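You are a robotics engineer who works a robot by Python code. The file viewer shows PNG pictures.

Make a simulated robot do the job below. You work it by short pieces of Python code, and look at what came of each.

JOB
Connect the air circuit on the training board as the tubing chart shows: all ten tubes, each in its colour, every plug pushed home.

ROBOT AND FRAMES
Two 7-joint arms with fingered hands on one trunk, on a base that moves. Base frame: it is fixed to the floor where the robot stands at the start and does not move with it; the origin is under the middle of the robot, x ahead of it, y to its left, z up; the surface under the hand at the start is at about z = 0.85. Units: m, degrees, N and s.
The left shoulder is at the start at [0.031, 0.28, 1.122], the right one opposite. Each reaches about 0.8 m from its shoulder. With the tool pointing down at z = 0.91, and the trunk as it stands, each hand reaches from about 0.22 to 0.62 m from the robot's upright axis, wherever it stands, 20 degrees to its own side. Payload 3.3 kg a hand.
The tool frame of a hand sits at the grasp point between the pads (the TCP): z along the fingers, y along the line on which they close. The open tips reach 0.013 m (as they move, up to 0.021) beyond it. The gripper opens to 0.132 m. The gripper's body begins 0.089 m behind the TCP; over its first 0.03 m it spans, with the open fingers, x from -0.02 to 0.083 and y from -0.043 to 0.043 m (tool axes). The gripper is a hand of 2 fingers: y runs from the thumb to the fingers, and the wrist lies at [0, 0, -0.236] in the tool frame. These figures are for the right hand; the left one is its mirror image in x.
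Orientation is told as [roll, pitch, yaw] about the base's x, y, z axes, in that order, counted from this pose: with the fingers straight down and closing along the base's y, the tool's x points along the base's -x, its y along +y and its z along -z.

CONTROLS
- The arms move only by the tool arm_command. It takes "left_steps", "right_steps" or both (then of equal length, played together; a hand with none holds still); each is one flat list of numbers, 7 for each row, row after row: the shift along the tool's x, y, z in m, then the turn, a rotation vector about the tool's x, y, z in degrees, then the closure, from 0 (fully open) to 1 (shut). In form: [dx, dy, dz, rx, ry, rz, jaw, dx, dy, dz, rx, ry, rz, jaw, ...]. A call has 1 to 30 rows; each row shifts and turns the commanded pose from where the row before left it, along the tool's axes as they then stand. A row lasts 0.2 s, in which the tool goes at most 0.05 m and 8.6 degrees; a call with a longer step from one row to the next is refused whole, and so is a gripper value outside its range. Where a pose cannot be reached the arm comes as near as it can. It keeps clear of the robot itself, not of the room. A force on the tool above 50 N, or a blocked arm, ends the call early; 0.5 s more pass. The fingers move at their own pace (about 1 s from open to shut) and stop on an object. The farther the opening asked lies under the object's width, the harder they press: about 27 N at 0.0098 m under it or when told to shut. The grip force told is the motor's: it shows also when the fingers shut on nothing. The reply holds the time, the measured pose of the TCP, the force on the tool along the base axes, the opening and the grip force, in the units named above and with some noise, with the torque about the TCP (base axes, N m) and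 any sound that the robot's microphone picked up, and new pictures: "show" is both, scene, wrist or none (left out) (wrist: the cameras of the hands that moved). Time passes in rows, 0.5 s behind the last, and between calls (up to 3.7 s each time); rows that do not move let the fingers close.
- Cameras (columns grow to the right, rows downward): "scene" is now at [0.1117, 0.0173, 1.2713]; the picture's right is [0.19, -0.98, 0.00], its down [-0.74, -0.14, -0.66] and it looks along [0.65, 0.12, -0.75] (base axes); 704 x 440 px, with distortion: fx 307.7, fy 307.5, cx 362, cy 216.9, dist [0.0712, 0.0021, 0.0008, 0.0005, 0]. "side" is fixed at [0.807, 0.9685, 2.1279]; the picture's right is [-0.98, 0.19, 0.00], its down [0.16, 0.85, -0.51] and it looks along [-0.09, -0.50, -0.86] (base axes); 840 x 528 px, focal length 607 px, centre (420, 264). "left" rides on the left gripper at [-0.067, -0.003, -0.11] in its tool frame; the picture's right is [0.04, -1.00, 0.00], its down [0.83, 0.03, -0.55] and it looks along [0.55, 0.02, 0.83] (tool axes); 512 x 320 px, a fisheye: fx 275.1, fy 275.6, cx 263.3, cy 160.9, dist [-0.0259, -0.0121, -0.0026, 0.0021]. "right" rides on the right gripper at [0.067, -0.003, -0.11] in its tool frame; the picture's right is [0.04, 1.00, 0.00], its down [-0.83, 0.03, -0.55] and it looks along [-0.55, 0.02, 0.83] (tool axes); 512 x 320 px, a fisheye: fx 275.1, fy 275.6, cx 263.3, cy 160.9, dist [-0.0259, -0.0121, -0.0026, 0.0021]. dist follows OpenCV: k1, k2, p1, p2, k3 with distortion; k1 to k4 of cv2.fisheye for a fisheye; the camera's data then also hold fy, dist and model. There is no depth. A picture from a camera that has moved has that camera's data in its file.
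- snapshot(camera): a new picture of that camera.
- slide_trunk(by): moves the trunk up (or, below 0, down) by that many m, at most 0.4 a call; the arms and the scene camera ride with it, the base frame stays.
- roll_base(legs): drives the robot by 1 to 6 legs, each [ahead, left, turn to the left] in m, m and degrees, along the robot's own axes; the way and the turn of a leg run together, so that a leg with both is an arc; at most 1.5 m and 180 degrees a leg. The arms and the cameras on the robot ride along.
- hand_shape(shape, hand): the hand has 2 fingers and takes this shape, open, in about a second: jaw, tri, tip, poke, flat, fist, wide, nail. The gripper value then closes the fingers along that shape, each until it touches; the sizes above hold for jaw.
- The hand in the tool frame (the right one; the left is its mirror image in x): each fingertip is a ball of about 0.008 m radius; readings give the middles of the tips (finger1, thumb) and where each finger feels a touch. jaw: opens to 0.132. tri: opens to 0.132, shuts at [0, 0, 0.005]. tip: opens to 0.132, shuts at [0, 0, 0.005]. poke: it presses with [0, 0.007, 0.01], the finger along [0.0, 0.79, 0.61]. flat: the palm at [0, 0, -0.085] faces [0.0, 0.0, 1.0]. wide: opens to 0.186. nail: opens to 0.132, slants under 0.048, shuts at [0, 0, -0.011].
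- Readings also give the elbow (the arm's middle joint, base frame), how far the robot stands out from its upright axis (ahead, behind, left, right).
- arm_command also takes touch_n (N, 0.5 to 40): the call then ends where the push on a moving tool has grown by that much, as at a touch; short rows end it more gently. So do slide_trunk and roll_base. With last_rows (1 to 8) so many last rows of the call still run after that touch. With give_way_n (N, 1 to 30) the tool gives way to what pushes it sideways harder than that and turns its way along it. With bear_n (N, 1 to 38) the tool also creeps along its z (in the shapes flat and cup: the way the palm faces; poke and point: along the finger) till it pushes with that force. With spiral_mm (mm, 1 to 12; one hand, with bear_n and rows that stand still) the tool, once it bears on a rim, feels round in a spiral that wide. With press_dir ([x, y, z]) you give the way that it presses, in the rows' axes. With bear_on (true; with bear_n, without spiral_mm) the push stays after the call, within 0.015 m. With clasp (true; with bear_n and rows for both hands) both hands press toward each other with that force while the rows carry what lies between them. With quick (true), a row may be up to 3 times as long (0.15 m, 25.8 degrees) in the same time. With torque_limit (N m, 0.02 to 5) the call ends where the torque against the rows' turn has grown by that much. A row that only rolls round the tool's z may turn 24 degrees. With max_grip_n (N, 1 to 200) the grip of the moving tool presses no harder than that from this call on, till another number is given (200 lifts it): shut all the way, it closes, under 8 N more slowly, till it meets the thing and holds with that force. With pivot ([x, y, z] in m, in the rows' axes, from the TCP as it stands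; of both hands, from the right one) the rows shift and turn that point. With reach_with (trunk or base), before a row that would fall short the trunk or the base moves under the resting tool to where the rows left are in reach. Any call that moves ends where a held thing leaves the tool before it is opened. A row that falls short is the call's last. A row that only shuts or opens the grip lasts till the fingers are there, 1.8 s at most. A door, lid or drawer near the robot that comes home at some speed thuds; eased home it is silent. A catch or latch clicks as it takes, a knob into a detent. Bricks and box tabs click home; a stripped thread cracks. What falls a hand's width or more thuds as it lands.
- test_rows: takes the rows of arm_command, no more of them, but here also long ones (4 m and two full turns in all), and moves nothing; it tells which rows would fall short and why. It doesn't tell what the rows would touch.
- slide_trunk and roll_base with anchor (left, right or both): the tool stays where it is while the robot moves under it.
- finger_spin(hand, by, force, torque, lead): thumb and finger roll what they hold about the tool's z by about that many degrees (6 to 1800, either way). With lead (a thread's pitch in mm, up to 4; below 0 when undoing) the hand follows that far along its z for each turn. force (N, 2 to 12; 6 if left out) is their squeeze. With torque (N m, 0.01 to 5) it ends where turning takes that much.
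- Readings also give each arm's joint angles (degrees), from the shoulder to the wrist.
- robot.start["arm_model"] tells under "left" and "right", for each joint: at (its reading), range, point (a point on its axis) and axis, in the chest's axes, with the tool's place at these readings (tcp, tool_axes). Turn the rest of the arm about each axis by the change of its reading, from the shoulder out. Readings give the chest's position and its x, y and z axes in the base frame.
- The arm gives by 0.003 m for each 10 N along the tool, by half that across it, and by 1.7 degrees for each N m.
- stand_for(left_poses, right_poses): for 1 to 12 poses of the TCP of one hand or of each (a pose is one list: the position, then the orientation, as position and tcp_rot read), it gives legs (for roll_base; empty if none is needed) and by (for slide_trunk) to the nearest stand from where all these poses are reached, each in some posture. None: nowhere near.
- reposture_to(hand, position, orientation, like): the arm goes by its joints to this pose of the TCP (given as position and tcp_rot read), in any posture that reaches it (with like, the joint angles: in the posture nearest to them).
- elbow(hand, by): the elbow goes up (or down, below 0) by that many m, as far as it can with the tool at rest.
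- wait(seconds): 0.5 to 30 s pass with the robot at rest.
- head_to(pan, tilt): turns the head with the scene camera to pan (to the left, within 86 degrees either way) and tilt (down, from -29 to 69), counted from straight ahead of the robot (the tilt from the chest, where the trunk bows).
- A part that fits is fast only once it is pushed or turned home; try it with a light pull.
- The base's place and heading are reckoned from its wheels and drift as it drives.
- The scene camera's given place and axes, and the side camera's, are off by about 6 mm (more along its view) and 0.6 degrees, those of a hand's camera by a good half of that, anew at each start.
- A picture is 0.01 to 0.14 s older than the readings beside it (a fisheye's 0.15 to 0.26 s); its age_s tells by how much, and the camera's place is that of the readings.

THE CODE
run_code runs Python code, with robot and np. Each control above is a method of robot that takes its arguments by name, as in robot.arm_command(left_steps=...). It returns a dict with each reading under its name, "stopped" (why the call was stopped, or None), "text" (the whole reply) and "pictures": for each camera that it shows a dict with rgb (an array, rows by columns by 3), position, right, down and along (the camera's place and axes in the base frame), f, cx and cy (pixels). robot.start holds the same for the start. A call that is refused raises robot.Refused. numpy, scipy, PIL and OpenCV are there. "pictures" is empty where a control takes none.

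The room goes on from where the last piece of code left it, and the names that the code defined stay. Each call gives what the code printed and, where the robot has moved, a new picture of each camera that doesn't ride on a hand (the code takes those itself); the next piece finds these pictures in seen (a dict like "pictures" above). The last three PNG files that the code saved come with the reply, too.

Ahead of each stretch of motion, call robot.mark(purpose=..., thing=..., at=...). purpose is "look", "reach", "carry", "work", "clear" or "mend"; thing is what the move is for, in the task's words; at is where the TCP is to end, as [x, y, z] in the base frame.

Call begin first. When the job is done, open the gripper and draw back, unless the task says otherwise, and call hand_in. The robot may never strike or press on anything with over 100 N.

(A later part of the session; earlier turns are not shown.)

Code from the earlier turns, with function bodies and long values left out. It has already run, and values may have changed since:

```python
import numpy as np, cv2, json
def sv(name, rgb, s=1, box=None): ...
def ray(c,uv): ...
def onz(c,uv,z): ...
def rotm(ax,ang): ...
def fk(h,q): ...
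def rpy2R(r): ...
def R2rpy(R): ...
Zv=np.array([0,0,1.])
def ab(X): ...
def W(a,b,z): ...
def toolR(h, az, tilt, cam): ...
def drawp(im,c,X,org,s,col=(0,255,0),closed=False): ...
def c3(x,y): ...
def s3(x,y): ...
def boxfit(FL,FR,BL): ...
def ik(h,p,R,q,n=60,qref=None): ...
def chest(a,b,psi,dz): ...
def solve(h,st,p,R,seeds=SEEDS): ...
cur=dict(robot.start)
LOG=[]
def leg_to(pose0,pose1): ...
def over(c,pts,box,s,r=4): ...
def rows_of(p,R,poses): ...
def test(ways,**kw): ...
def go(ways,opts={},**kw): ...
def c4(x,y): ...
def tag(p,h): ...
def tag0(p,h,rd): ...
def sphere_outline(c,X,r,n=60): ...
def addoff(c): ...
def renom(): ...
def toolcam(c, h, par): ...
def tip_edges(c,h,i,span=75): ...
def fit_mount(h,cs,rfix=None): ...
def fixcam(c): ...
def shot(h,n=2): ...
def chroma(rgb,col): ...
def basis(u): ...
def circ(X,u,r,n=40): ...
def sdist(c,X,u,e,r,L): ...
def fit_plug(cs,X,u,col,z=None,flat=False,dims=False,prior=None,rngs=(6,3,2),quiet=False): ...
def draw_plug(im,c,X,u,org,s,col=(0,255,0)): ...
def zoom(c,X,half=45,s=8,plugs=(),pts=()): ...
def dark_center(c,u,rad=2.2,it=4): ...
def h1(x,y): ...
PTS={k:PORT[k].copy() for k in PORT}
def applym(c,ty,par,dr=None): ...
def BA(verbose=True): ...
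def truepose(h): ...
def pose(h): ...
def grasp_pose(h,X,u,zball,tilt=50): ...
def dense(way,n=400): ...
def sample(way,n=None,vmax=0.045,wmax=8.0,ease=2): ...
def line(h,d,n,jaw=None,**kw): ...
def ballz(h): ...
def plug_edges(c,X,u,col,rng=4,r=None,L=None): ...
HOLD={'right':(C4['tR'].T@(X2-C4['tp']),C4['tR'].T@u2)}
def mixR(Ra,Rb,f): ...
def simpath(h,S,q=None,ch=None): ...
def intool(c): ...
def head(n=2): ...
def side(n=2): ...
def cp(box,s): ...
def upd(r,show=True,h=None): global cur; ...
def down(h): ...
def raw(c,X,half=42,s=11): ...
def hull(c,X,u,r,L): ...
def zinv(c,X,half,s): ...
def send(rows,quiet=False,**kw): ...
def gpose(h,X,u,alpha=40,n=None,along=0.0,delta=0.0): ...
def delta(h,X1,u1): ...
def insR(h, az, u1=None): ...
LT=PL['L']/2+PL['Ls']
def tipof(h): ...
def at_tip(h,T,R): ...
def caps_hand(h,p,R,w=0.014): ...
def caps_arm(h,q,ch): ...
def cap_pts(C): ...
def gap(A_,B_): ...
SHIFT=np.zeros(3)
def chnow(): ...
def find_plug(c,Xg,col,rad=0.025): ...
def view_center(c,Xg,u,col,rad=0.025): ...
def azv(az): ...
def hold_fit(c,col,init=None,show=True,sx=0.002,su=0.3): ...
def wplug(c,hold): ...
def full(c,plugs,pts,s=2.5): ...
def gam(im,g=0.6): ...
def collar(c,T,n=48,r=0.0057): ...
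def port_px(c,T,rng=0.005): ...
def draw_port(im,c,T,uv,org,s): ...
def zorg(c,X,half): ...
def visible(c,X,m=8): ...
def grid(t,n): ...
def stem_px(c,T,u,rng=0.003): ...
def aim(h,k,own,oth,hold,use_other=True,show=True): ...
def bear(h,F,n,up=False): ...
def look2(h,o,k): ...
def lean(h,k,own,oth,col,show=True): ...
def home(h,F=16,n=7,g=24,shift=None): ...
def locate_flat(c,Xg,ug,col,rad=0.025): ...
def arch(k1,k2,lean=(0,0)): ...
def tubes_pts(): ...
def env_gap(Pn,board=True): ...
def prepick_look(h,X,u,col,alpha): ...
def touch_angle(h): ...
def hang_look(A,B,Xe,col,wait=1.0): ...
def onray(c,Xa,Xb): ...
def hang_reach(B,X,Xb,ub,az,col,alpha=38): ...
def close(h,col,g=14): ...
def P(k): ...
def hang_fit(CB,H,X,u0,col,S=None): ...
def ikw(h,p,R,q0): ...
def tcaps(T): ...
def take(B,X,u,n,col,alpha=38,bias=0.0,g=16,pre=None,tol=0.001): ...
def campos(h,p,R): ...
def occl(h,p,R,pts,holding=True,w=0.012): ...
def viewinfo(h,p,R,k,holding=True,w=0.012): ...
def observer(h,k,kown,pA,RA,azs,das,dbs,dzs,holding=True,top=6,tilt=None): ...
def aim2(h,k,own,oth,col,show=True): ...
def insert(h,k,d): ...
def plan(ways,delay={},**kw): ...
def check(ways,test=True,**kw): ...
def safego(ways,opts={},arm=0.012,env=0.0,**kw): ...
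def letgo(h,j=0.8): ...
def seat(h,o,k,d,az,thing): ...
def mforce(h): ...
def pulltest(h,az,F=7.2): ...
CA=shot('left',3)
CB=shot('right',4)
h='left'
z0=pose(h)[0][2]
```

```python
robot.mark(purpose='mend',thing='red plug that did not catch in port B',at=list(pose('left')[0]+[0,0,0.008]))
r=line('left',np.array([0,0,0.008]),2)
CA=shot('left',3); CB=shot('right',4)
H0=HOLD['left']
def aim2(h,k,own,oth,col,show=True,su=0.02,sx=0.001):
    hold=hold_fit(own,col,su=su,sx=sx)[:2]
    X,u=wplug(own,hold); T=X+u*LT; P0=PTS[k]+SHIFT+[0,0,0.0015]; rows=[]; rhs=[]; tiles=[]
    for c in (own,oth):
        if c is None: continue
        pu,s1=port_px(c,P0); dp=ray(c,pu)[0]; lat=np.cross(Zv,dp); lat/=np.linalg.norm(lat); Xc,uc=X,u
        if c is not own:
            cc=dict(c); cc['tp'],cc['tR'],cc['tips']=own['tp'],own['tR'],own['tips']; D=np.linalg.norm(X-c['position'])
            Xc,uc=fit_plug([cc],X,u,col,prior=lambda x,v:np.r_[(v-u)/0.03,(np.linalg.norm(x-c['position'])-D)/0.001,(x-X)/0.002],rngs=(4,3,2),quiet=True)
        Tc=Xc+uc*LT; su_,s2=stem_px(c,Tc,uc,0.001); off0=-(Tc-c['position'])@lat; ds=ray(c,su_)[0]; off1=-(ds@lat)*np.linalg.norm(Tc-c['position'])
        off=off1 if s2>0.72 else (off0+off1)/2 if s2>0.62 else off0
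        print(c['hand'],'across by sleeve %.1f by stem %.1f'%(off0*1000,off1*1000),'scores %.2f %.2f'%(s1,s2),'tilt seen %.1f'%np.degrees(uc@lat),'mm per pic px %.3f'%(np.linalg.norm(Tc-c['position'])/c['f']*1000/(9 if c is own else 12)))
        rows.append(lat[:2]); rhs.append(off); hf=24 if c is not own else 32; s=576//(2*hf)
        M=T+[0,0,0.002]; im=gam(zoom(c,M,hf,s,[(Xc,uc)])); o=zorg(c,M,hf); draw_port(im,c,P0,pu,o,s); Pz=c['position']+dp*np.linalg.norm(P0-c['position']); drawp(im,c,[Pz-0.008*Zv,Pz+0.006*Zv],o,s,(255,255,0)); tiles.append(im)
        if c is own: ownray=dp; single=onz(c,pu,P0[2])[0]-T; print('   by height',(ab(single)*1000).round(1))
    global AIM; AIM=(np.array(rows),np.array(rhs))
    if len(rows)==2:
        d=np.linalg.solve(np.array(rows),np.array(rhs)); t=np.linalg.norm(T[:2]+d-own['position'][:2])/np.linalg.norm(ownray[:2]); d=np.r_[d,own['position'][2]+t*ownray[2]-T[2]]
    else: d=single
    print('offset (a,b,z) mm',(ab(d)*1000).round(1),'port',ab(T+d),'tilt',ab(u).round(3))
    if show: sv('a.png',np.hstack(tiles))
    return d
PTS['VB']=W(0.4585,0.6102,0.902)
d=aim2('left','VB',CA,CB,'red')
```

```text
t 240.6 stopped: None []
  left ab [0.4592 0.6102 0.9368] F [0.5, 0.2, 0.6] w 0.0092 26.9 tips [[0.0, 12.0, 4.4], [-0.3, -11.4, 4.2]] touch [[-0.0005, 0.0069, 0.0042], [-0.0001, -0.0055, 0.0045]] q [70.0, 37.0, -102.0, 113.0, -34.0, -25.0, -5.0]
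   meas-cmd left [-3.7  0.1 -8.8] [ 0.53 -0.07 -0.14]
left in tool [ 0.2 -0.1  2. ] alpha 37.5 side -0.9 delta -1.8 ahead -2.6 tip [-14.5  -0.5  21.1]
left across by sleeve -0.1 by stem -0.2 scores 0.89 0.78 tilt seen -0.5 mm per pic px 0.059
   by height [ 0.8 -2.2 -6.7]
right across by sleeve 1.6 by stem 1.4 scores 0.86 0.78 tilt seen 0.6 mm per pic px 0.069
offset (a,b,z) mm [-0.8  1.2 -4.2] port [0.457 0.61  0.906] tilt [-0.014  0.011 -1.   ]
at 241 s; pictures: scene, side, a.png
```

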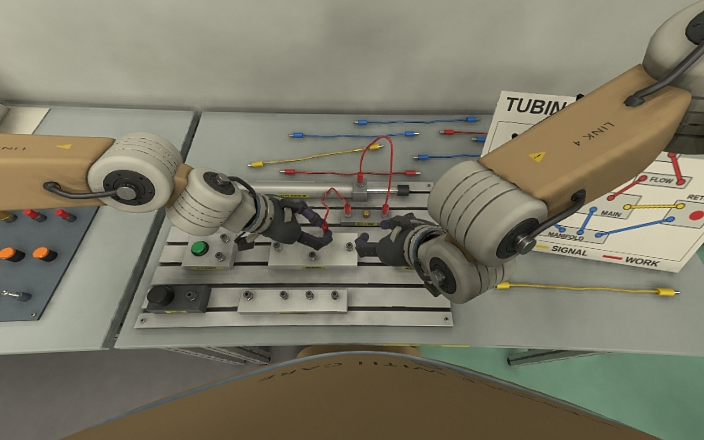

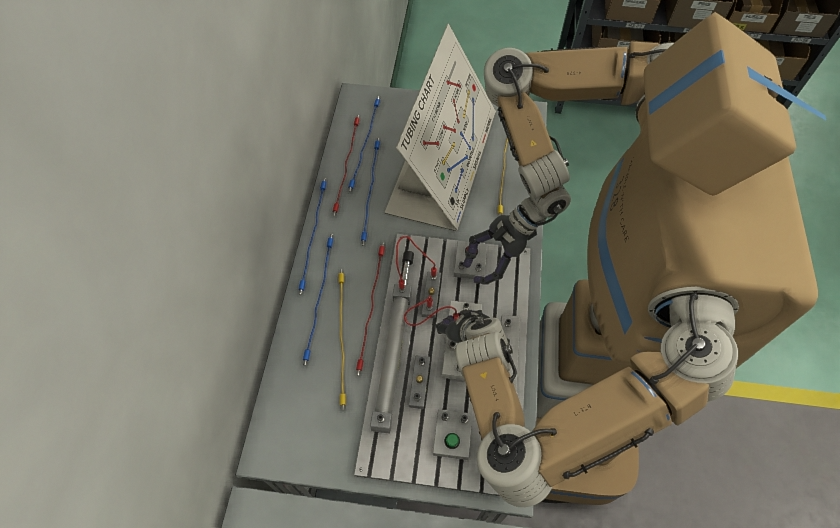

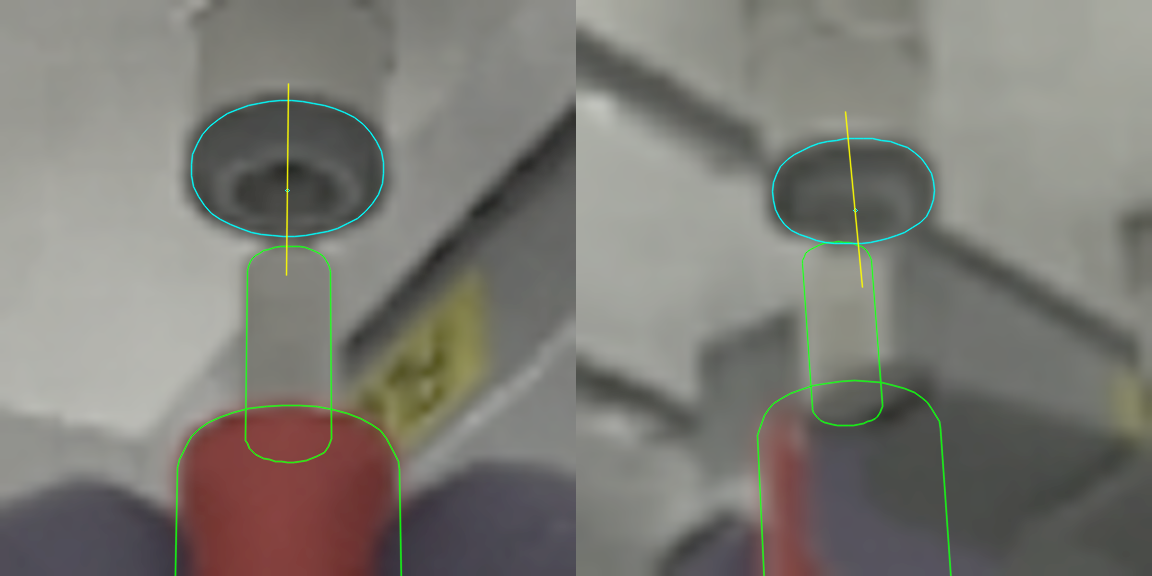

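```python
def pulltest(h,az,F=6.5):
    Fv=np.array(cur[h+'_contact_force']); z0=pose(h)[0][2]
    line(h,np.array([0,0,0.00055*max(Fv[2],0)+0.002])+0.0004*np.r_[Fv[:2],0]+0.001*azv(az),2,quiet=True); r=bear(h,F,6,True)
    for i in range(2):
        Fm=mforce(h); Fe=np.array(cur[h+'_contact_force']); print('pull',Fm,'rose %.1f'%((pose(h)[0][2]-z0)*1000))
        if 'pop' in r['text'] or pose(h)[0][2]-z0>0.005: print('FREED'); return False
        if min(Fm[2],(Fm[2]+Fe[2])/2)<-5.8: print('HOLDS'); return True
        if i==0: r=bear(h,F+1,4,True)
    print('UNSURE'); return None
def seat(h,k,d,az,thing):
    robot.mark(purpose='work',thing=thing,at=list(pose(h)[0]+d+[0,0,-0.013]))
    dep=insert(h,k,d); ok=False
    if dep>0.0025:
        ok=home(h,17,8,26,-0.001*azv(az)); print('snap',ok)
        if ok: ok=pulltest(h,az)
    return ok
ok=seat('left','VB',d,-65,'red plug into main valve port B')
sv('a.png',look2('left','right','VB'))
```

```text
t 243.0 stopped: stopped in row 10 (left hand): the force on the tool changed by as much as was asked; the commanded pose now lies on the row's line, as far along as the tool got []
  left ab [0.4596 0.6109 0.9254] F [0.3, 0.5, 0.0] w 0.0092 27.1 tips [[0.0, 12.0, 4.4], [-0.3, -11.4, 4.2]] touch [[0.0, 0.0075, 0.0034], [0.0007, -0.0065, 0.004]] q [69.0, 37.0, -102.0, 112.0, -32.0, -25.0, -7.0]
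depth 5.5
t 244.8 stopped: None ['heard: snap']
  left ab [0.4597 0.6113 0.9176] F [1.5, 3.2, 15.4] w 0.0095 26.1 tips [[0.0, 12.0, 4.4], [0.1, -10.8, 4.5]] touch [[-0.0006, 0.007, 0.0036], [0.001, -0.0049, 0.0036]] q [67.0, 37.0, -102.0, 110.0, -30.0, -25.0, -10.0]
sank 10.1
snap True
t 247.3 stopped: None []
  left ab [0.4573 0.6107 0.9231] F [2.6, -0.9, -4.4] w 0.0092 25.7 tips [[-0.1, 11.7, 5.5], [-0.5, -10.9, 3.8]] touch [[0.0, 0.007, 0.0036], [-0.0002, -0.0063, 0.0039]] q [68.0, 37.0, -102.0, 112.0, -32.0, -25.0, -8.0]
moved 5.4
pull [ 2.21 -1.57 -3.5 ] rose 7.2
FREED
at 247 s; pictures: scene, side, a.png
```

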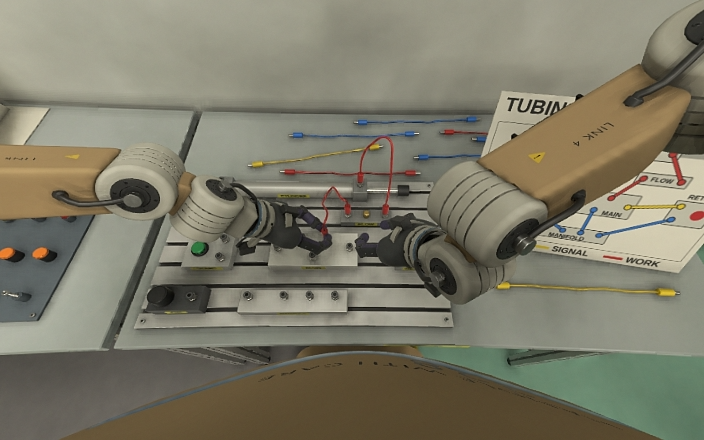

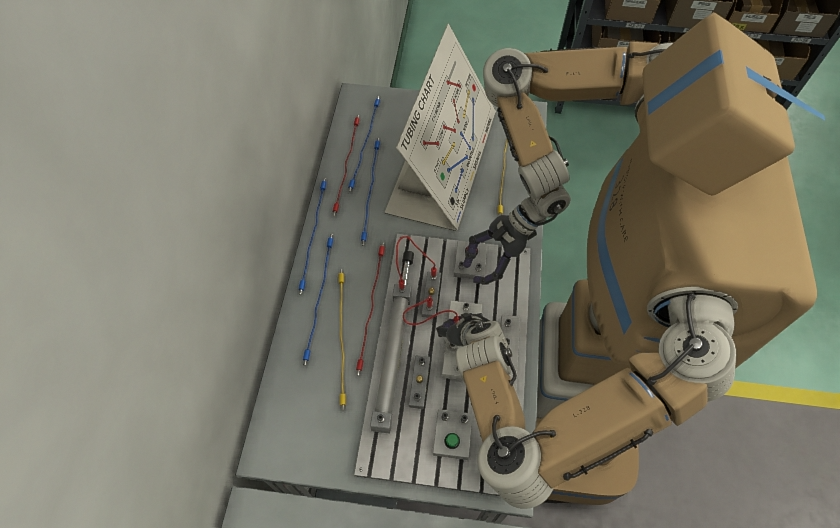

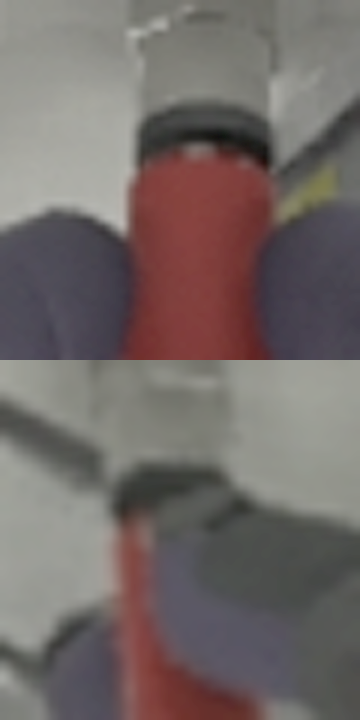

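```python
for L in LOG:
    if 'left_fingertips' not in L: continue
    if 69<L['time']<77 or 94<L['time']<114 or L['time']>217:
        h='left'; print(L['time'],(ab(np.array(L[h+'_position']))*1000).round(1).tolist(),L['left_tcp_rot'],L[h+'_contact_force'],L.get(h+'_mean force'),L['left_torque'],L['left_finger_force'],L.get('heard'))
print(robot.start['text'][:3000] if 'text' in robot.start else robot.start.keys())
```

```text
69.2 [587.1, 546.0, 953.8] [2.0, 40.6, 115.3] [0.2, -0.2, 0.1] None [0.02, 0.0, 0.02] 14.8 None
71.7 [588.0, 543.1, 942.0] [2.0, 40.5, 115.4] [0.7, 0.5, 0.1] None [0.04, 0.05, -0.02] 14.3 None
73.0 [588.2, 541.7, 938.6] [2.0, 41.1, 115.3] [0.0, 0.9, 10.7] [0.35, 0.63, 6.89] [-0.01, 0.0, -0.01] 15.3 None
74.8 [588.2, 541.7, 933.3] [2.2, 41.1, 115.3] [-0.1, 1.6, 10.3] [-0.42, 1.46, 12.84] [-0.02, 0.0, -0.01] 24.6 snap
76.4 [587.3, 543.1, 939.1] [2.1, 40.4, 115.3] [0.5, 0.7, -4.2] [-0.21, 0.44, -1.14] [0.02, 0.01, 0.0] 24.2 None
94.8 [585.6, 544.4, 940.2] [-0.1, 41.1, 112.2] [0.5, 2.7, 0.9] [0.32, 0.48, 0.28] [0.05, -0.03, 0.03] 11.8 None
96.8 [585.9, 544.5, 933.1] [-0.1, 42.0, 112.1] [-0.2, 4.7, 17.2] [0.71, 3.76, 12.92] [-0.03, 0.0, 0.01] 26.2 None
97.5 [585.6, 544.9, 933.4] [-0.1, 41.8, 112.2] [0.7, 2.3, 10.7] None [0.01, -0.03, 0.02] 26.4 None
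99.3 [585.5, 545.3, 934.2] [-0.1, 41.3, 112.2] [2.5, 0.3, 0.6] None [-0.03, 0.0, 0.01] 25.6 None
100.6 [585.3, 545.4, 934.7] [-0.1, 41.1, 112.2] [1.9, 1.5, -0.9] None [0.04, -0.03, 0.01] 11.6 None
101.9 [584.2, 544.7, 937.6] [-0.1, 41.1, 112.2] [0.7, 1.1, -5.3] [0.31, 1.24, -3.89] [0.02, -0.01, 0.0] 26.2 None
103.3 [586.3, 543.4, 944.1] [-0.2, 41.2, 112.2] [0.8, 1.3, -4.2] [1.01, 1.65, -5.41] [0.02, -0.04, 0.0] 26.3 None
104.3 [585.7, 543.4, 952.4] [-0.1, 41.1, 112.2] [1.2, -0.4, 0.7] None [-0.04, 0.01, -0.01] 6.7 pop
106.3 [585.7, 546.8, 943.8] [-0.2, 41.0, 112.2] [0.0, -0.8, -2.5] None [-0.02, -0.03, -0.02] 12.4 None
108.3 [585.3, 546.4, 934.4] [0.1, 41.9, 112.4] [-1.4, 1.2, 16.2] [-0.56, -0.16, 12.23] [-0.06, 0.02, 0.01] 25.6 snap
109.1 [586.3, 546.4, 936.3] [0.0, 41.5, 112.3] [-0.2, -2.0, 3.0] None [-0.07, 0.02, 0.0] 26.1 None
110.1 [585.4, 547.3, 935.7] [-0.2, 41.0, 112.1] [1.3, -3.6, -3.1] [0.61, -3.29, -2.62] [-0.02, 0.0, -0.01] 26.1 None
111.3 [585.2, 547.5, 935.9] [-0.1, 40.9, 112.1] [0.0, -4.2, -5.9] [1.17, -4.05, -5.35] [0.0, -0.01, 0.02] 25.8 None
113.0 [585.2, 547.4, 937.0] [0.0, 41.0, 112.2] [1.9, -1.1, -7.2] [0.16, -0.43, -7.01] [0.02, 0.0, -0.01] 25.7 None
217.8 [456.4, 611.3, 939.7] [2.1, 36.6, 100.5] [-0.3, 0.5, -0.5] None [0.0, 0.03, 0.0] 16.8 None
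220.0 [460.9, 611.4, 927.6] [2.3, 36.6, 100.7] [-1.9, -0.8, -0.1] None [0.04, 0.05, 0.03] 16.2 None
221.7 [459.4, 611.0, 922.3] [2.0, 37.0, 100.6] [-4.3, 1.8, 14.7] [-3.29, 1.74, 14.34] [-0.06, 0.07, 0.01] 25.6 None
223.3 [458.8, 611.7, 917.4] [1.8, 37.1, 100.4] [1.0, -0.7, 17.0] [-0.64, -0.65, 11.3] [0.0, -0.02, -0.03] 26.9 snap
224.0 [458.7, 612.4, 918.7] [1.9, 36.3, 100.4] [-0.7, -1.5, -0.7] None [-0.01, -0.04, 0.0] 27.7 None
225.8 [459.4, 612.6, 930.6] [1.9, 36.6, 100.5] [0.3, -0.5, 0.4] [-0.69, -1.11, -2.35] [0.02, -0.03, 0.02] 27.1 pop
228.0 [459.1, 612.0, 917.8] [1.9, 36.9, 100.5] [-0.8, -1.1, 12.7] [-0.15, -0.68, 11.25] [-0.04, 0.01, -0.01] 26.0 snap
229.0 [459.4, 611.7, 919.3] [2.0, 36.3, 100.5] [-0.4, 1.3, 1.1] None [0.02, 0.01, 0.01] 25.9 None
230.6 [458.7, 610.3, 927.6] [1.8, 36.5, 100.4] [0.0, 1.3, 0.5] [0.1, 2.4, -3.36] [0.03, 0.03, 0.0] 25.8 None
232.1 [458.1, 611.6, 930.0] [1.8, 36.4, 100.4] [0.9, 0.9, 1.8] None [0.01, -0.05, 0.05] 26.0 pop
234.6 [459.7, 610.9, 917.9] [1.9, 36.9, 100.4] [0.4, 2.4, 19.4] [1.62, 1.43, 13.66] [-0.01, 0.01, 0.03] 27.2 snap
235.4 [459.5, 611.7, 919.0] [1.7, 36.6, 100.4] [0.4, 3.7, 4.1] None [0.01, -0.04, 0.04] 27.3 None
236.1 [459.3, 611.8, 919.5] [1.7, 36.4, 100.4] [1.7, 2.4, 1.0] [1.4, 2.87, -0.37] [-0.01, -0.03, 0.02] 26.8 None
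236.8 [459.2, 611.1, 918.2] [1.6, 36.5, 100.3] [1.3, 2.2, 0.4] [1.04, 2.26, -0.49] [-0.02, -0.02, 0.0] 27.1 None
237.6 [459.3, 610.9, 918.6] [1.6, 36.5, 100.3] [1.1, 2.5, -3.7] [1.44, 2.2, -2.95] [0.03, -0.02, -0.01] 27.5 None
238.3 [458.9, 610.9, 920.9] [1.6, 36.3, 100.1] [1.6, 1.7, -4.2] [2.12, 2.15, -4.08] [0.04, -0.04, -0.03] 26.9 None
239.0 [458.6, 610.4, 921.9] [1.6, 36.3, 100.2] [1.6, 3.3, -4.8] [1.62, 2.06, -4.27] [0.03, -0.02, -0.01] 26.9 None
239.7 [460.5, 610.3, 928.7] [1.7, 36.8, 100.3] [0.3, 1.0, 0.4] [0.03, 1.82, -0.42] [0.03, -0.04, -0.03] 27.0 pop
240.6 [459.2, 610.2, 936.8] [1.7, 36.6, 100.3] [0.5, 0.2, 0.6] None [-0.03, -0.01, -0.01] 26.9 None
243.0 [459.6, 610.9, 925.4] [1.6, 36.6, 100.3] [0.3, 0.5, 0.0] None [0.04, 0.01, -0.01] 27.1 None
244.8 [459.7, 611.3, 917.6] [1.6, 37.3, 100.4] [1.5, 3.2, 15.4] [1.15, 1.3, 12.21] [-0.03, 0.01, 0.01] 26.1 snap
245.6 [459.1, 611.8, 919.1] [1.8, 36.6, 100.4] [1.1, -1.0, -0.3] None [-0.01, -0.01, 0.01] 25.9 None
247.3 [457.3, 610.7, 923.1] [1.6, 36.6, 100.3] [2.6, -0.9, -4.4] [2.21, -1.57, -3.5] [-0.01, -0.06, 0.0] 25.7 None
time: 0.0
left_position: [0.4343, 0.3443, 1.0742]
left_tcp_rot: [0.0, 0.1, 0.0]
left_contact_force: [0.2, -0.3, -0.5]
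left_torque: [0.0, 0.02, 0.0]
left_grip_width: 0.1319
left_finger_force: 0.0
left_shape: jaw
left_fingertips: [[0.0, 0.0736, 0.0051], [-0.0002, -0.0752, 0.0048]]
left_joint angles: [148.1, 18.5, -145.9, 71.1, -83.7, 57.3, -151.0]
left_elbow: [0.2109, 0.3584, 1.3411]
right_position: [0.4061, -0.0512, 1.0539]
right_tcp_rot: [-0.1, 0.2, 0.0]
right_contact_force: [0.0, 0.5, 0.8]
right_torque: [-0.03, -0.04, 0.01]
right_grip_width: 0.132
right_finger_force: 0.1
right_shape: jaw
right_fingertips: [[0.0002, 0.074, 0.0055], [0.0005, -0.0732, 0.0044]]
right_joint angles: [139.5, -13.3, -118.8, 59.6, -84.0, 58.3, 63.7]
right_elbow: [0.2313, -0.1895, 1.3154]
trunk travel left (down, up): [-0.404, 0.357]
robot x, y, heading: [-0.0007, 0.0007, 0.1]
stands out: [0.524, 0.28, 0.432, 0.341]
chest position: [0.0156, 0.0016, 1.1226]
chest axes: [[0.9985, -0.0001, -0.0541], [0.0, 1.0, -0.0013], [0.0541, 0.0013, 0.9985]]
head pan, tilt: [10.9, 48.5]
at 247 s; pictures: none, as the robot has not moved
```

```python
robot.mark(purpose='mend',thing='red plug that did not catch in port B',at=list(pose('left')[0]+[0,0,0.02]))
r=line('left',np.array([0,0,0.0175]),3)
CA=shot('left',3); CB=shot('right',4); d=aim2('left','VB',CA,CB,'red')
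```

```text
t 248.3 stopped: None ['heard: pop']
  left ab [0.4579 0.613  0.9459] F [0.0, 0.0, 0.7] w 0.0093 25.6 tips [[-0.1, 11.7, 5.5], [-0.5, -10.9, 3.8]] touch [[0.0001, 0.007, 0.0041], [0.0005, -0.0055, 0.0037]] q [71.0, 38.0, -100.0, 115.0, -36.0, -25.0, -4.0]
   meas-cmd left [-0.7 -0.9  4.4] [-0.07 -0.11 -0.04]
left in tool [ 0.5 -0.   2.4] alpha 37.8 side -1.2 delta -1.3 ahead -2.5 tip [-14.3  -0.5  21.4]
left across by sleeve 1.0 by stem 1.0 scores 0.88 0.69 tilt seen -0.1 mm per pic px 0.059
   by height [  4.9  -8.4 -15.9]
right across by sleeve -1.8 by stem -2.3 scores 0.81 0.63 tilt seen 2.8 mm per pic px 0.068
offset (a,b,z) mm [  1.7  -1.2 -10.3] port [0.4599 0.6097 0.909 ] tilt [-0.01   0.017 -1.   ]
at 248 s; pictures: scene, side, a.png
```

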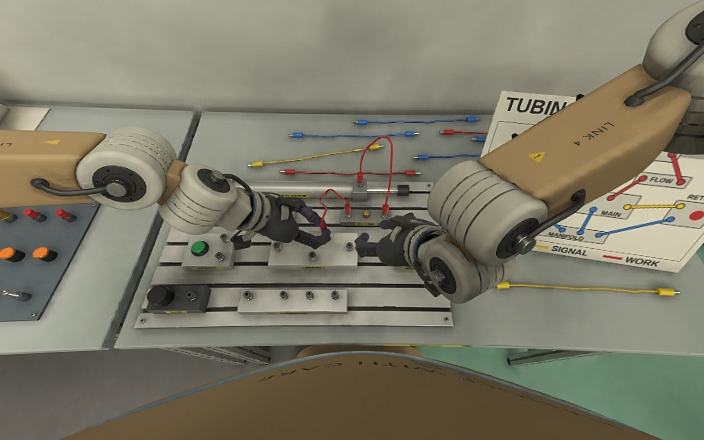

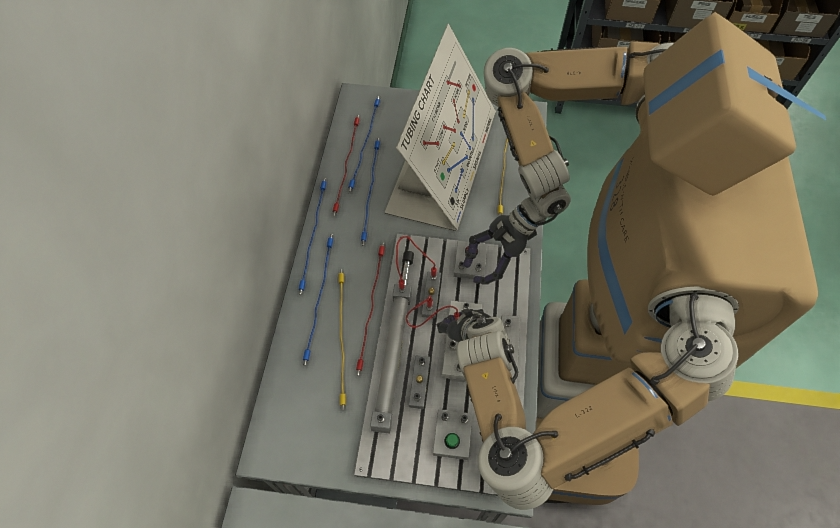

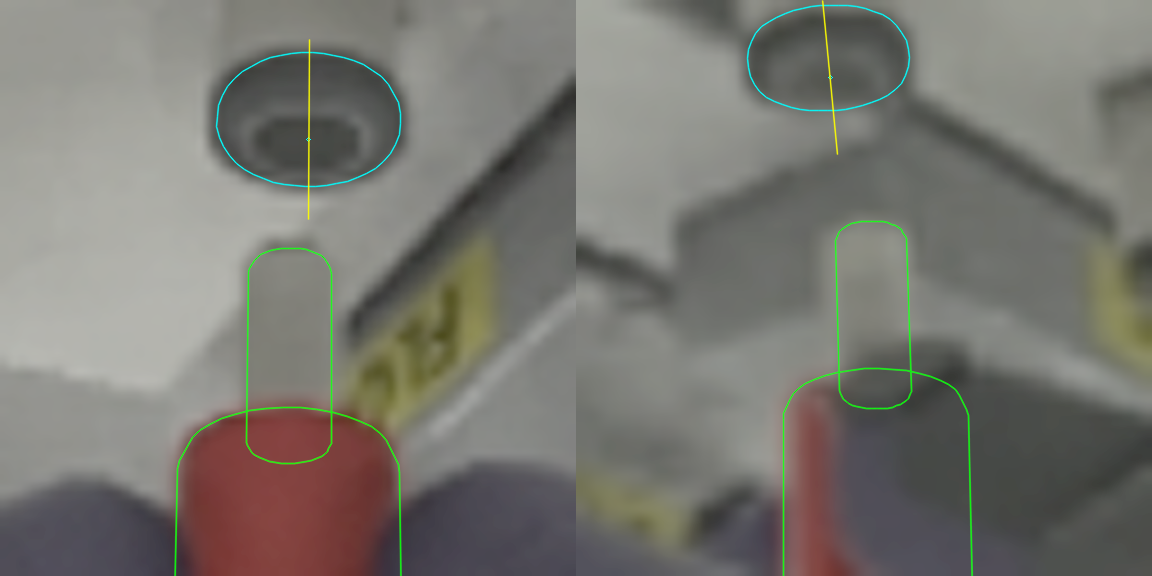

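```python
d=W(0.0014,-0.0009,-0.011); h='left'
robot.mark(purpose='work',thing='red plug into main valve port B',at=list(pose(h)[0]+d+[0,0,-0.013]))
dep=insert(h,'VB',d)
if dep>0.0025:
    ok=home(h,24,10,30,0.0015*azv(115)); print('snap',ok,mforce(h)); im0=look2('left','right','VB')
    if ok: ok=pulltest(h,-65)
    sv('a.png',np.hstack([im0,look2('left','right','VB')]))
```

```text
t 250.7 stopped: stopped in row 10 (left hand): the force on the tool changed by as much as was asked; the commanded pose now lies on the row's line, as far along as the tool got []
  left ab [0.4589 0.6111 0.9252] F [-1.1, 0.0, 0.6] w 0.0093 25.9 tips [[-0.1, 11.7, 5.5], [-0.5, -10.9, 3.8]] touch [[0.0001, 0.0069, 0.0046], [0.0002, -0.0046, 0.0042]] q [68.0, 37.0, -101.0, 112.0, -33.0, -25.0, -8.0]
depth 9.0
t 252.9 stopped: None ['heard: snap']
  left ab [0.4606 0.6121 0.9164] F [-2.4, 3.1, 25.9] w 0.0109 27.1 tips [[0.2, 11.5, 4.0], [-0.2, -9.5, 3.7]] touch [[0.0002, 0.0075, 0.0037], [0.0004, -0.0052, 0.0028]] q [66.0, 37.0, -101.0, 110.0, -30.0, -24.0, -11.0]
sank 9.6
snap True [-1.38  1.15 20.41]
t 255.0 stopped: None []
  left ab [0.4583 0.6133 0.9204] F [0.2, -4.9, -5.3] w 0.0091 27.0 tips [[-0.5, 12.1, 5.1], [-0.3, -11.6, 4.1]] touch [[-0.0007, 0.0067, 0.0036], [0.0, -0.0047, 0.0039]] q [67.0, 38.0, -101.0, 111.0, -32.0, -25.0, -9.0]
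moved 1.8
pull [ 0.05 -4.49 -4.62] rose 4.3
t 256.3 stopped: None []
  left ab [0.4581 0.614  0.9233] F [0.3, -4.9, -5.2] w 0.009 26.9 tips [[-0.5, 12.1, 5.1], [0.2, -9.8, 4.2]] touch [[0.0001, 0.007, 0.0052], [-0.0003, -0.0044, 0.0039]] q [67.0, 38.0, -100.0, 112.0, -33.0, -25.0, -9.0]
moved 2.6
pull [-0.08 -4.88 -5.37] rose 6.9
FREED
at 256 s; pictures: scene, side, a.png
```

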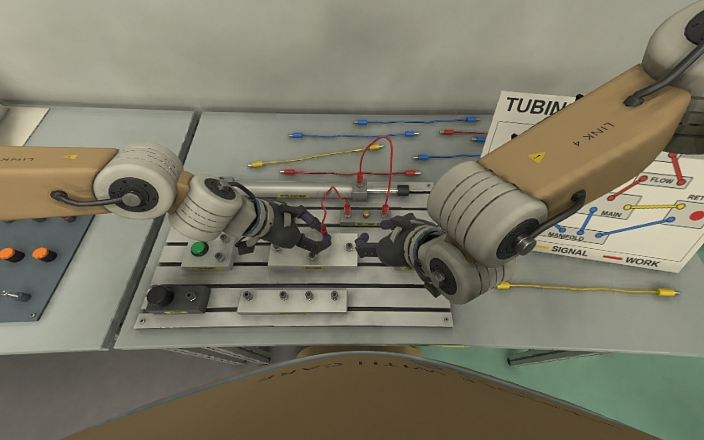

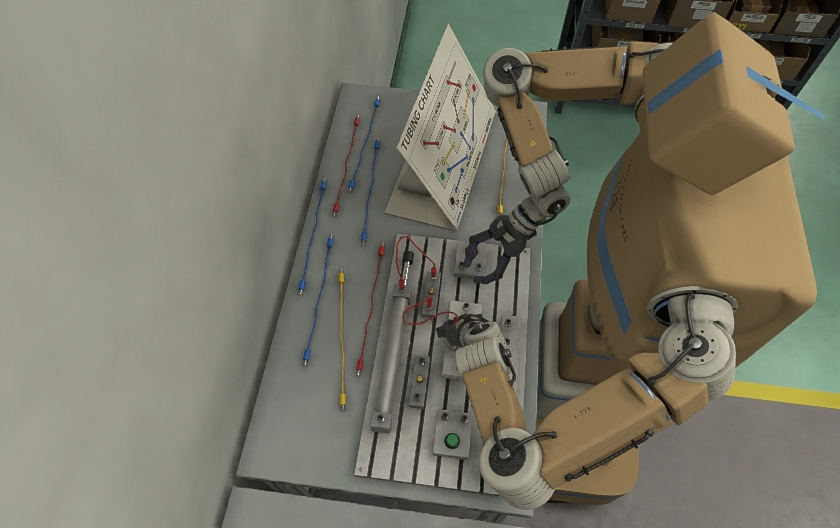

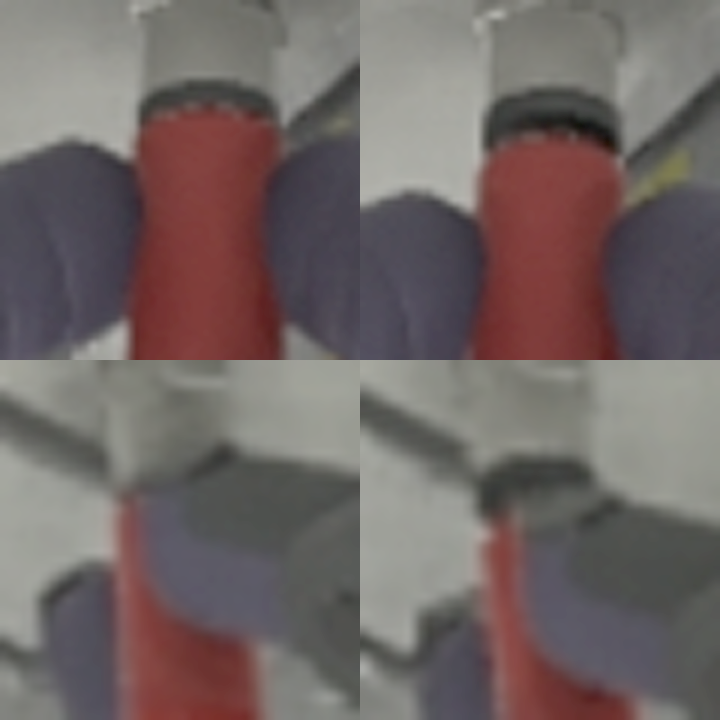

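```python
h='left'
robot.mark(purpose='mend',thing='red plug that did not hold in port B',at=list(pose(h)[0]+[0,0,0.015]))
r=line(h,np.array([0.0003,-0.002,0.014]),3)
CA=shot('left',3); CB=shot('right',4); d=aim2('left','VB',CA,CB,'red')
if np.linalg.norm(d[:2])<0.004:
    ok=seat(h,'VB',d,-65,'red plug into main valve port B'); print(ok)
sv('a.png',look2('left','right','VB'))
```

```text
t 257.3 stopped: None ['heard: pop']
  left ab [0.4585 0.6138 0.9415] F [0.5, -0.1, -1.5] w 0.0091 26.8 tips [[-0.5, 12.1, 5.1], [0.2, -9.8, 4.2]] touch [[-0.0002, 0.0083, 0.0043], [0.0005, -0.0048, 0.004]] q [70.0, 38.0, -99.0, 114.0, -36.0, -24.0, -5.0]
   meas-cmd left [0.7 0.8 5.2] [-0.24 -0.13 -0.03]
left in tool [0.6 0.4 2.2] alpha 37.5 side -1.7 delta -1.4 ahead -2.7 tip [-14.1  -0.3  21.3]
left across by sleeve -1.4 by stem -1.8 scores 0.90 0.74 tilt seen 0.2 mm per pic px 0.059
   by height [  0.8  -5.6 -12.6]
right across by sleeve -0.8 by stem -0.4 scores 0.80 0.62 tilt seen 0.9 mm per pic px 0.070
offset (a,b,z) mm [ -0.9  -2.3 -10. ] port [0.4586 0.6101 0.9061] tilt [-0.002  0.014 -1.   ]
t 259.5 stopped: stopped in row 9 (left hand): the force on the tool changed by as much as was asked; the commanded pose now lies on the row's line, as far along as the tool got []
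  left ab [0.458  0.6107 0.9255] F [2.6, 0.7, -0.6] w 0.0091 27.0 tips [[-0.5, 12.1, 5.1], [0.2, -9.8, 4.2]] touch [[-0.0001, 0.007, 0.0044], [-0.0006, -0.0051, 0.0038]] q [67.0, 37.0, -100.0, 112.0, -33.0, -25.0, -8.0]
depth 5.9
t 261.3 stopped: None ['heard: snap']
  left ab [0.4593 0.6125 0.9163] F [2.4, 1.9, 16.4] w 0.0099 26.2 tips [[-0.2, 12.3, 4.4], [0.1, -10.1, 3.3]] touch [[0.0007, 0.0073, 0.0048], [0.0004, -0.0042, 0.003]] q [65.0, 37.0, -100.0, 110.0, -31.0, -25.0, -11.0]
sank 9.2
snap True
t 263.5 stopped: None []
  left ab [0.4591 0.6122 0.9259] F [0.0, 0.3, -0.1] w 0.009 25.8 tips [[-0.2, 11.7, 5.3], [0.2, -10.3, 3.7]] touch [[-0.0002, 0.0089, 0.0051], [-0.0006, -0.005, 0.0042]] q [67.0, 38.0, -99.0, 112.0, -34.0, -25.0, -8.0]
moved 7.3
pull [ 0.94  0.2  -2.36] rose 8.7
FREED
False
at 263 s; pictures: scene, side, a.png
```

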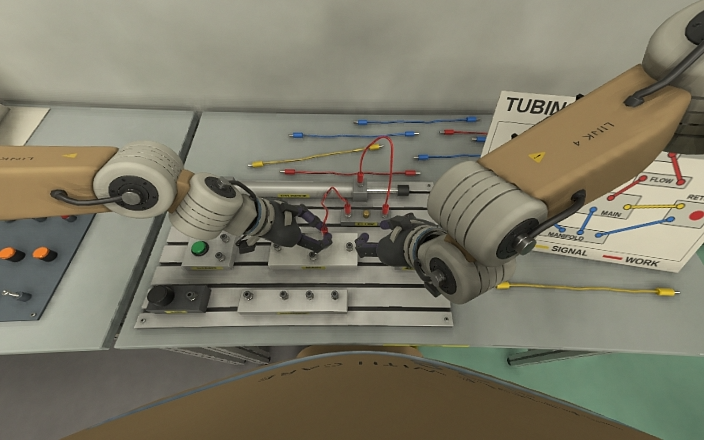

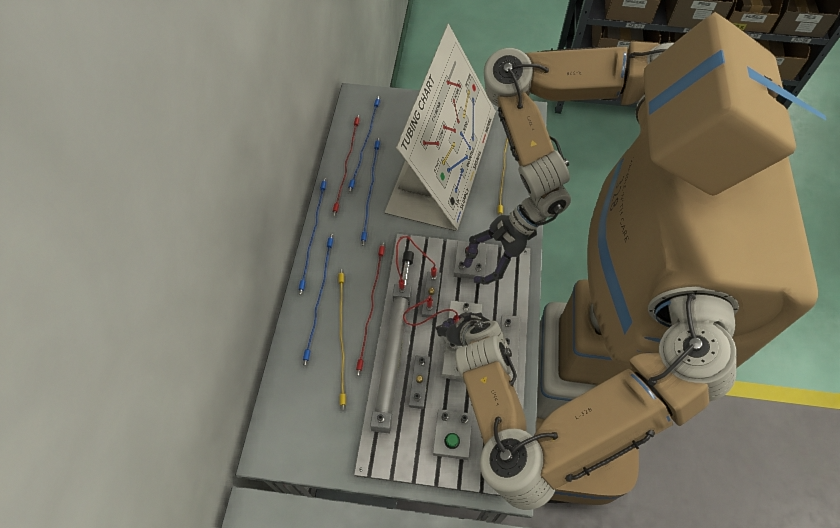

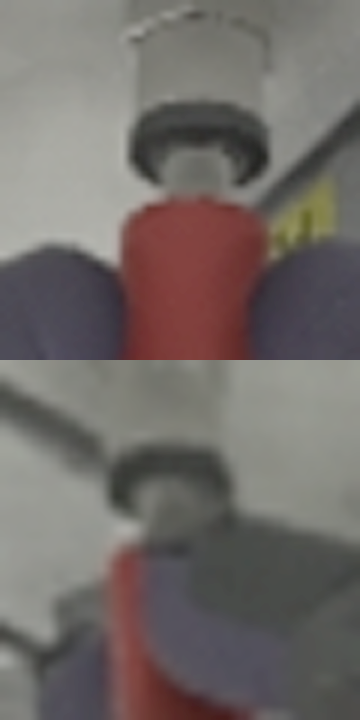

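```python
def pulltest(h,az,F=2.5):
    Fv=np.array(cur[h+'_contact_force']); z0=pose(h)[0][2]
    line(h,np.array([0,0,0.00055*max(Fv[2],0)])+0.0003*np.r_[Fv[:2],0],2,quiet=True); r=bear(h,F,5,True)
    Fm=mforce(h); rose=pose(h)[0][2]-z0; print('pull',Fm,'rose %.1f'%(rose*1000)); ok='pop' not in r['text'] and rose<0.0045; print('HOLDS' if ok else 'FREED'); return ok
robot.mark(purpose='mend',thing='red plug pulled out of port B',at=list(pose(h)[0]+[0,0,0.01]))
r=line(h,np.array([0,-0.0005,0.011]),2)
CA=shot('left',3); CB=shot('right',4); d=aim2('left','VB',CA,CB,'red')
if np.linalg.norm(d[:2])<0.004:
    ok=seat(h,'VB',d,-65,'red plug into main valve port B'); print(ok)
sv('a.png',look2('left','right','VB'))
```

```text
t 264.3 stopped: None ['heard: pop']
  left ab [0.4584 0.6128 0.9379] F [-0.3, -0.2, 0.4] w 0.0091 25.4 tips [[-0.2, 11.7, 5.3], [0.2, -10.3, 3.7]] touch [[-0.0003, 0.008, 0.005], [0.0, -0.0049, 0.0046]] q [68.0, 38.0, -98.0, 114.0, -36.0, -25.0, -6.0]
   meas-cmd left [-1.2  1.4  1.3] [ 0.1   0.09 -0.01]
left in tool [0.4 0.4 2. ] alpha 37.4 side -1.6 delta -1.6 ahead -2.8 tip [-14.2  -0.3  21.1]
left across by sleeve 0.3 by stem -0.0 scores 0.91 0.75 tilt seen 0.1 mm per pic px 0.059
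   by height [ 2.3 -4.4 -8.6]
right across by sleeve -0.1 by stem -1.7 scores 0.85 0.72 tilt seen 0.2 mm per pic px 0.070
offset (a,b,z) mm [ 0.8 -1.8 -6.6] port [0.4596 0.6091 0.9055] tilt [-0.004  0.015 -1.   ]
t 266.6 stopped: stopped in row 9 (left hand): the force on the tool changed by as much as was asked; the commanded pose now lies on the row's line, as far along as the tool got []
  left ab [0.4598 0.6098 0.9259] F [1.3, 0.2, 0.0] w 0.0091 26.0 tips [[-0.2, 11.7, 5.3], [0.2, -10.3, 3.7]] touch [[0.0003, 0.0082, 0.0052], [-0.0002, -0.0046, 0.0039]] q [67.0, 37.0, -99.0, 112.0, -34.0, -25.0, -8.0]
depth 5.3
t 268.7 stopped: None ['heard: snap']
  left ab [0.4597 0.6107 0.9178] F [-0.4, 2.0, 9.3] w 0.0097 25.8 tips [[-0.2, 11.7, 5.3], [0.5, -10.2, 3.6]] touch [[-0.0005, 0.0075, 0.0037], [0.0003, -0.0047, 0.0035]] q [65.0, 37.0, -99.0, 110.0, -32.0, -24.0, -11.0]
sank 8.1
snap True
t 270.6 stopped: None []
  left ab [0.4593 0.6112 0.9198] F [0.6, -1.0, -5.1] w 0.0088 26.2 tips [[-0.2, 11.7, 5.3], [0.3, -11.1, 3.9]] touch [[-0.0002, 0.0072, 0.0054], [0.0003, -0.0051, 0.0045]] q [66.0, 37.0, -99.0, 111.0, -33.0, -25.0, -10.0]
moved 1.0
pull [ 0.51 -1.77 -1.  ] rose 1.8
HOLDS
True
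at 271 s; pictures: scene, side, a.png
```

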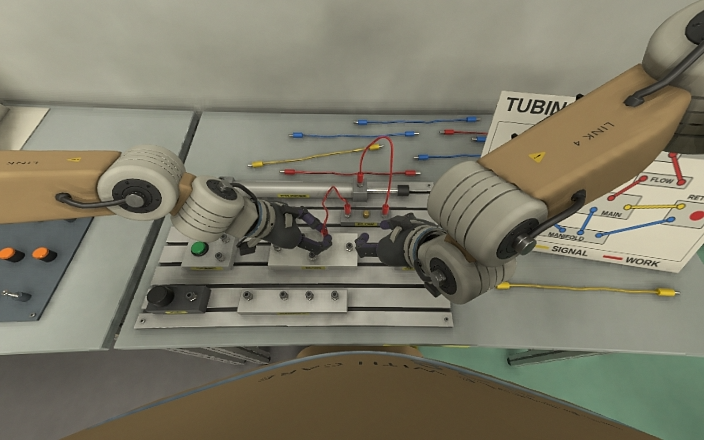

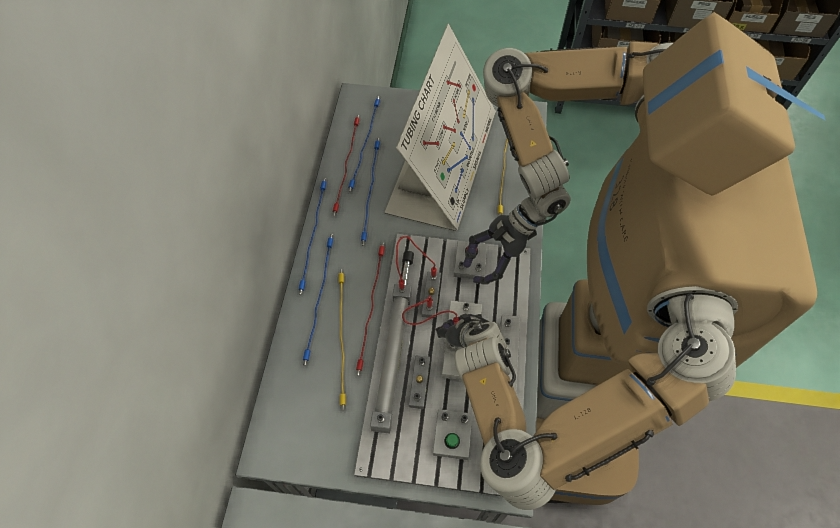

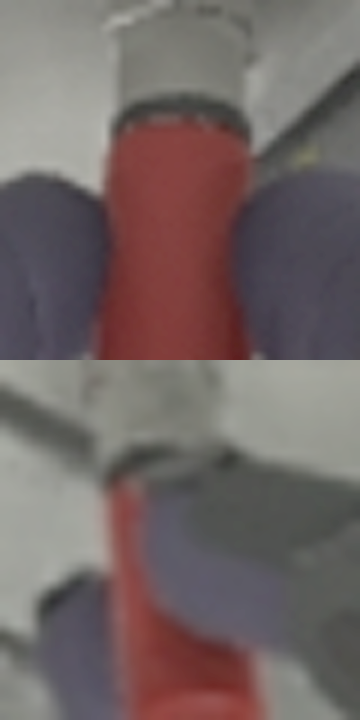

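```python
r=upd(robot.wait(seconds=1.0),False); print(r.get('left_mean force'),r['left_contact_force'],r['left_torque'],ab(pose('left')[0]))
CA=shot('left',3); sv('a.png',gam(zoom(CA,P('VB')+[0,0,0.006],30,10)))
```

```text
[0.22, -0.13, -3.99] [-0.3, -0.4, -4.4] [0.0, -0.01, 0.0] [0.4579 0.6116 0.92  ]
at 272 s; pictures: scene, side, a.png
```

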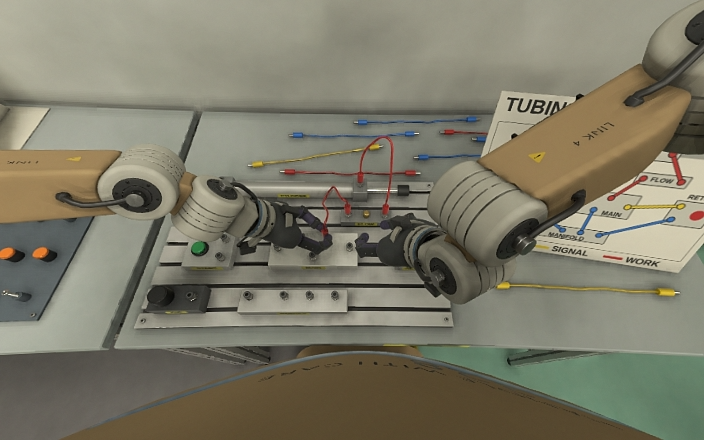

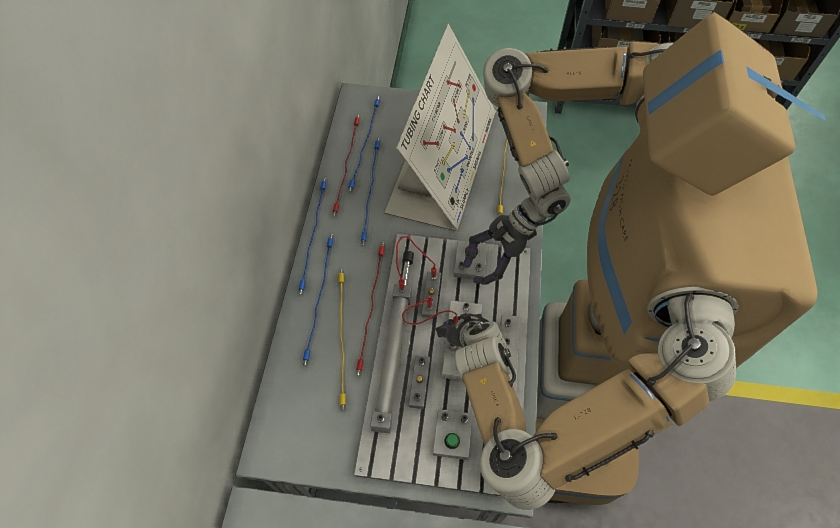

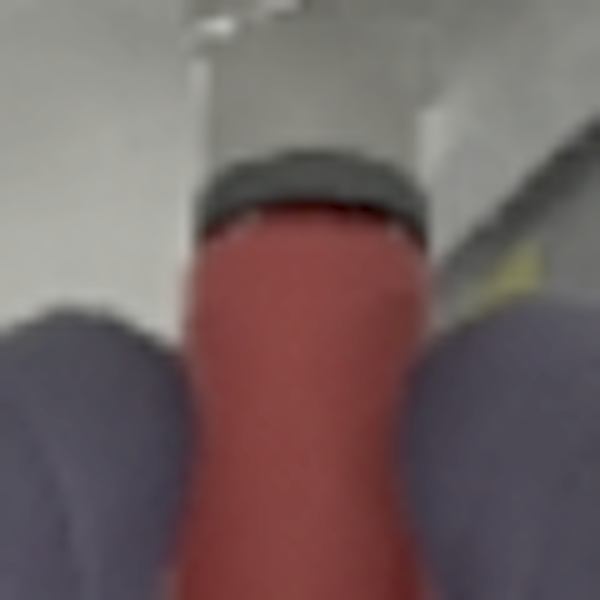

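```python
def pulltest(h,az=0,F=2.2):
    Fv=np.array(cur[h+'_contact_force']); z0=pose(h)[0][2]
    def step(d,n):
        p,R=pose(h); r=send({h:np.array([list(R.T@d/n)+[0,0,0,1.0]]*n+[[0,0,0,0,0,0,1.0]]*2)},quiet=True); return r,(np.array(cur[h+'_contact_force'])+mforce(h))/2
    r,Fm=step(np.array([0,0,0.00052*max(Fv[2],0)])+0.0002*np.r_[Fv[:2],0],2); seq=[Fm[2]]
    for i in range(3):
        if Fm[2]<-1.2: break
        r,Fm=step(np.array([0,0,min(0.003,(Fm[2]+F)/1700)]),1); seq.append(Fm[2])
    rose=pose(h)[0][2]-z0; print('pull',np.round(seq,1),Fm.round(1),'rose %.1f'%(rose*1000)); ok='pop' not in r['text'] and rose<0.004 and Fm[2]<-1.0; print('HOLDS' if ok else 'UNSURE'); return ok
robot.mark(purpose='mend',thing='red plug loosened in port B',at=list(pose(h)[0]+[0,0,0.018]))
r=line(h,np.array([0,-0.0005,0.0155]),3)
CA=shot('left',3); CB=shot('right',4); d=aim2('left','VB',CA,CB,'red')
if np.linalg.norm(d[:2])<0.004:
    ok=seat(h,'VB',d,-65,'red plug into main valve port B'); print(ok)
CA=shot('left',3); sv('a.png',gam(zoom(CA,P('VB')+[0,0,0.006],30,10)))
```

```text
t 272.7 stopped: None ['heard: pop']
  left ab [0.4575 0.6132 0.9412] F [0.1, -0.6, 0.3] w 0.0087 26.1 tips [[-0.2, 11.7, 5.3], [0.6, -10.1, 4.4]] touch [[0.0004, 0.0079, 0.0054], [0.0001, -0.0055, 0.0044]] q [68.0, 38.0, -98.0, 114.0, -36.0, -25.0, -6.0]
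   meas-cmd left [-0.4  2.   3.4] [-0.21 -0.19 -0.04]
left in tool [0.2 0.2 1.6] alpha 36.5 side -1.4 delta -2.0 ahead -3.0 tip [-14.1  -0.3  21. ]
left across by sleeve 1.4 by stem 1.1 scores 0.91 0.77 tilt seen -0.0 mm per pic px 0.059
   by height [  2.9  -3.2 -10.1]
right across by sleeve -1.0 by stem -1.3 scores 0.80 0.73 tilt seen -1.1 mm per pic px 0.070
offset (a,b,z) mm [ 1.4 -0.4 -7.9] port [0.4594 0.6115 0.9056] tilt [ 0.001 -0.003 -1.   ]
t 275.0 stopped: stopped in row 9 (left hand): the force on the tool changed by as much as was asked; the commanded pose now lies on the row's line, as far along as the tool got []
  left ab [0.4591 0.6108 0.9255] F [-0.5, 0.0, 0.0] w 0.0083 26.1 tips [[-0.2, 11.7, 5.3], [0.6, -10.1, 4.4]] touch [[-0.0001, 0.008, 0.0051], [0.0009, -0.0042, 0.0046]] q [66.0, 37.0, -98.0, 112.0, -34.0, -25.0, -9.0]
depth 6.0
t 276.9 stopped: None ['heard: snap']
  left ab [0.4608 0.6116 0.9172] F [-2.5, 3.3, 16.7] w 0.009 25.7 tips [[-0.2, 11.7, 5.3], [0.2, -10.1, 3.0]] touch [[0.0, 0.0077, 0.0042], [0.0, -0.0052, 0.0038]] q [64.0, 37.0, -98.0, 110.0, -32.0, -24.0, -12.0]
sank 8.1
snap True
pull [ 0.2 -0.5 -0.3 -3.2] [-1.9 -1.3 -3.2] rose 2.3
HOLDS
True
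at 280 s; pictures: scene, side, a.png
```

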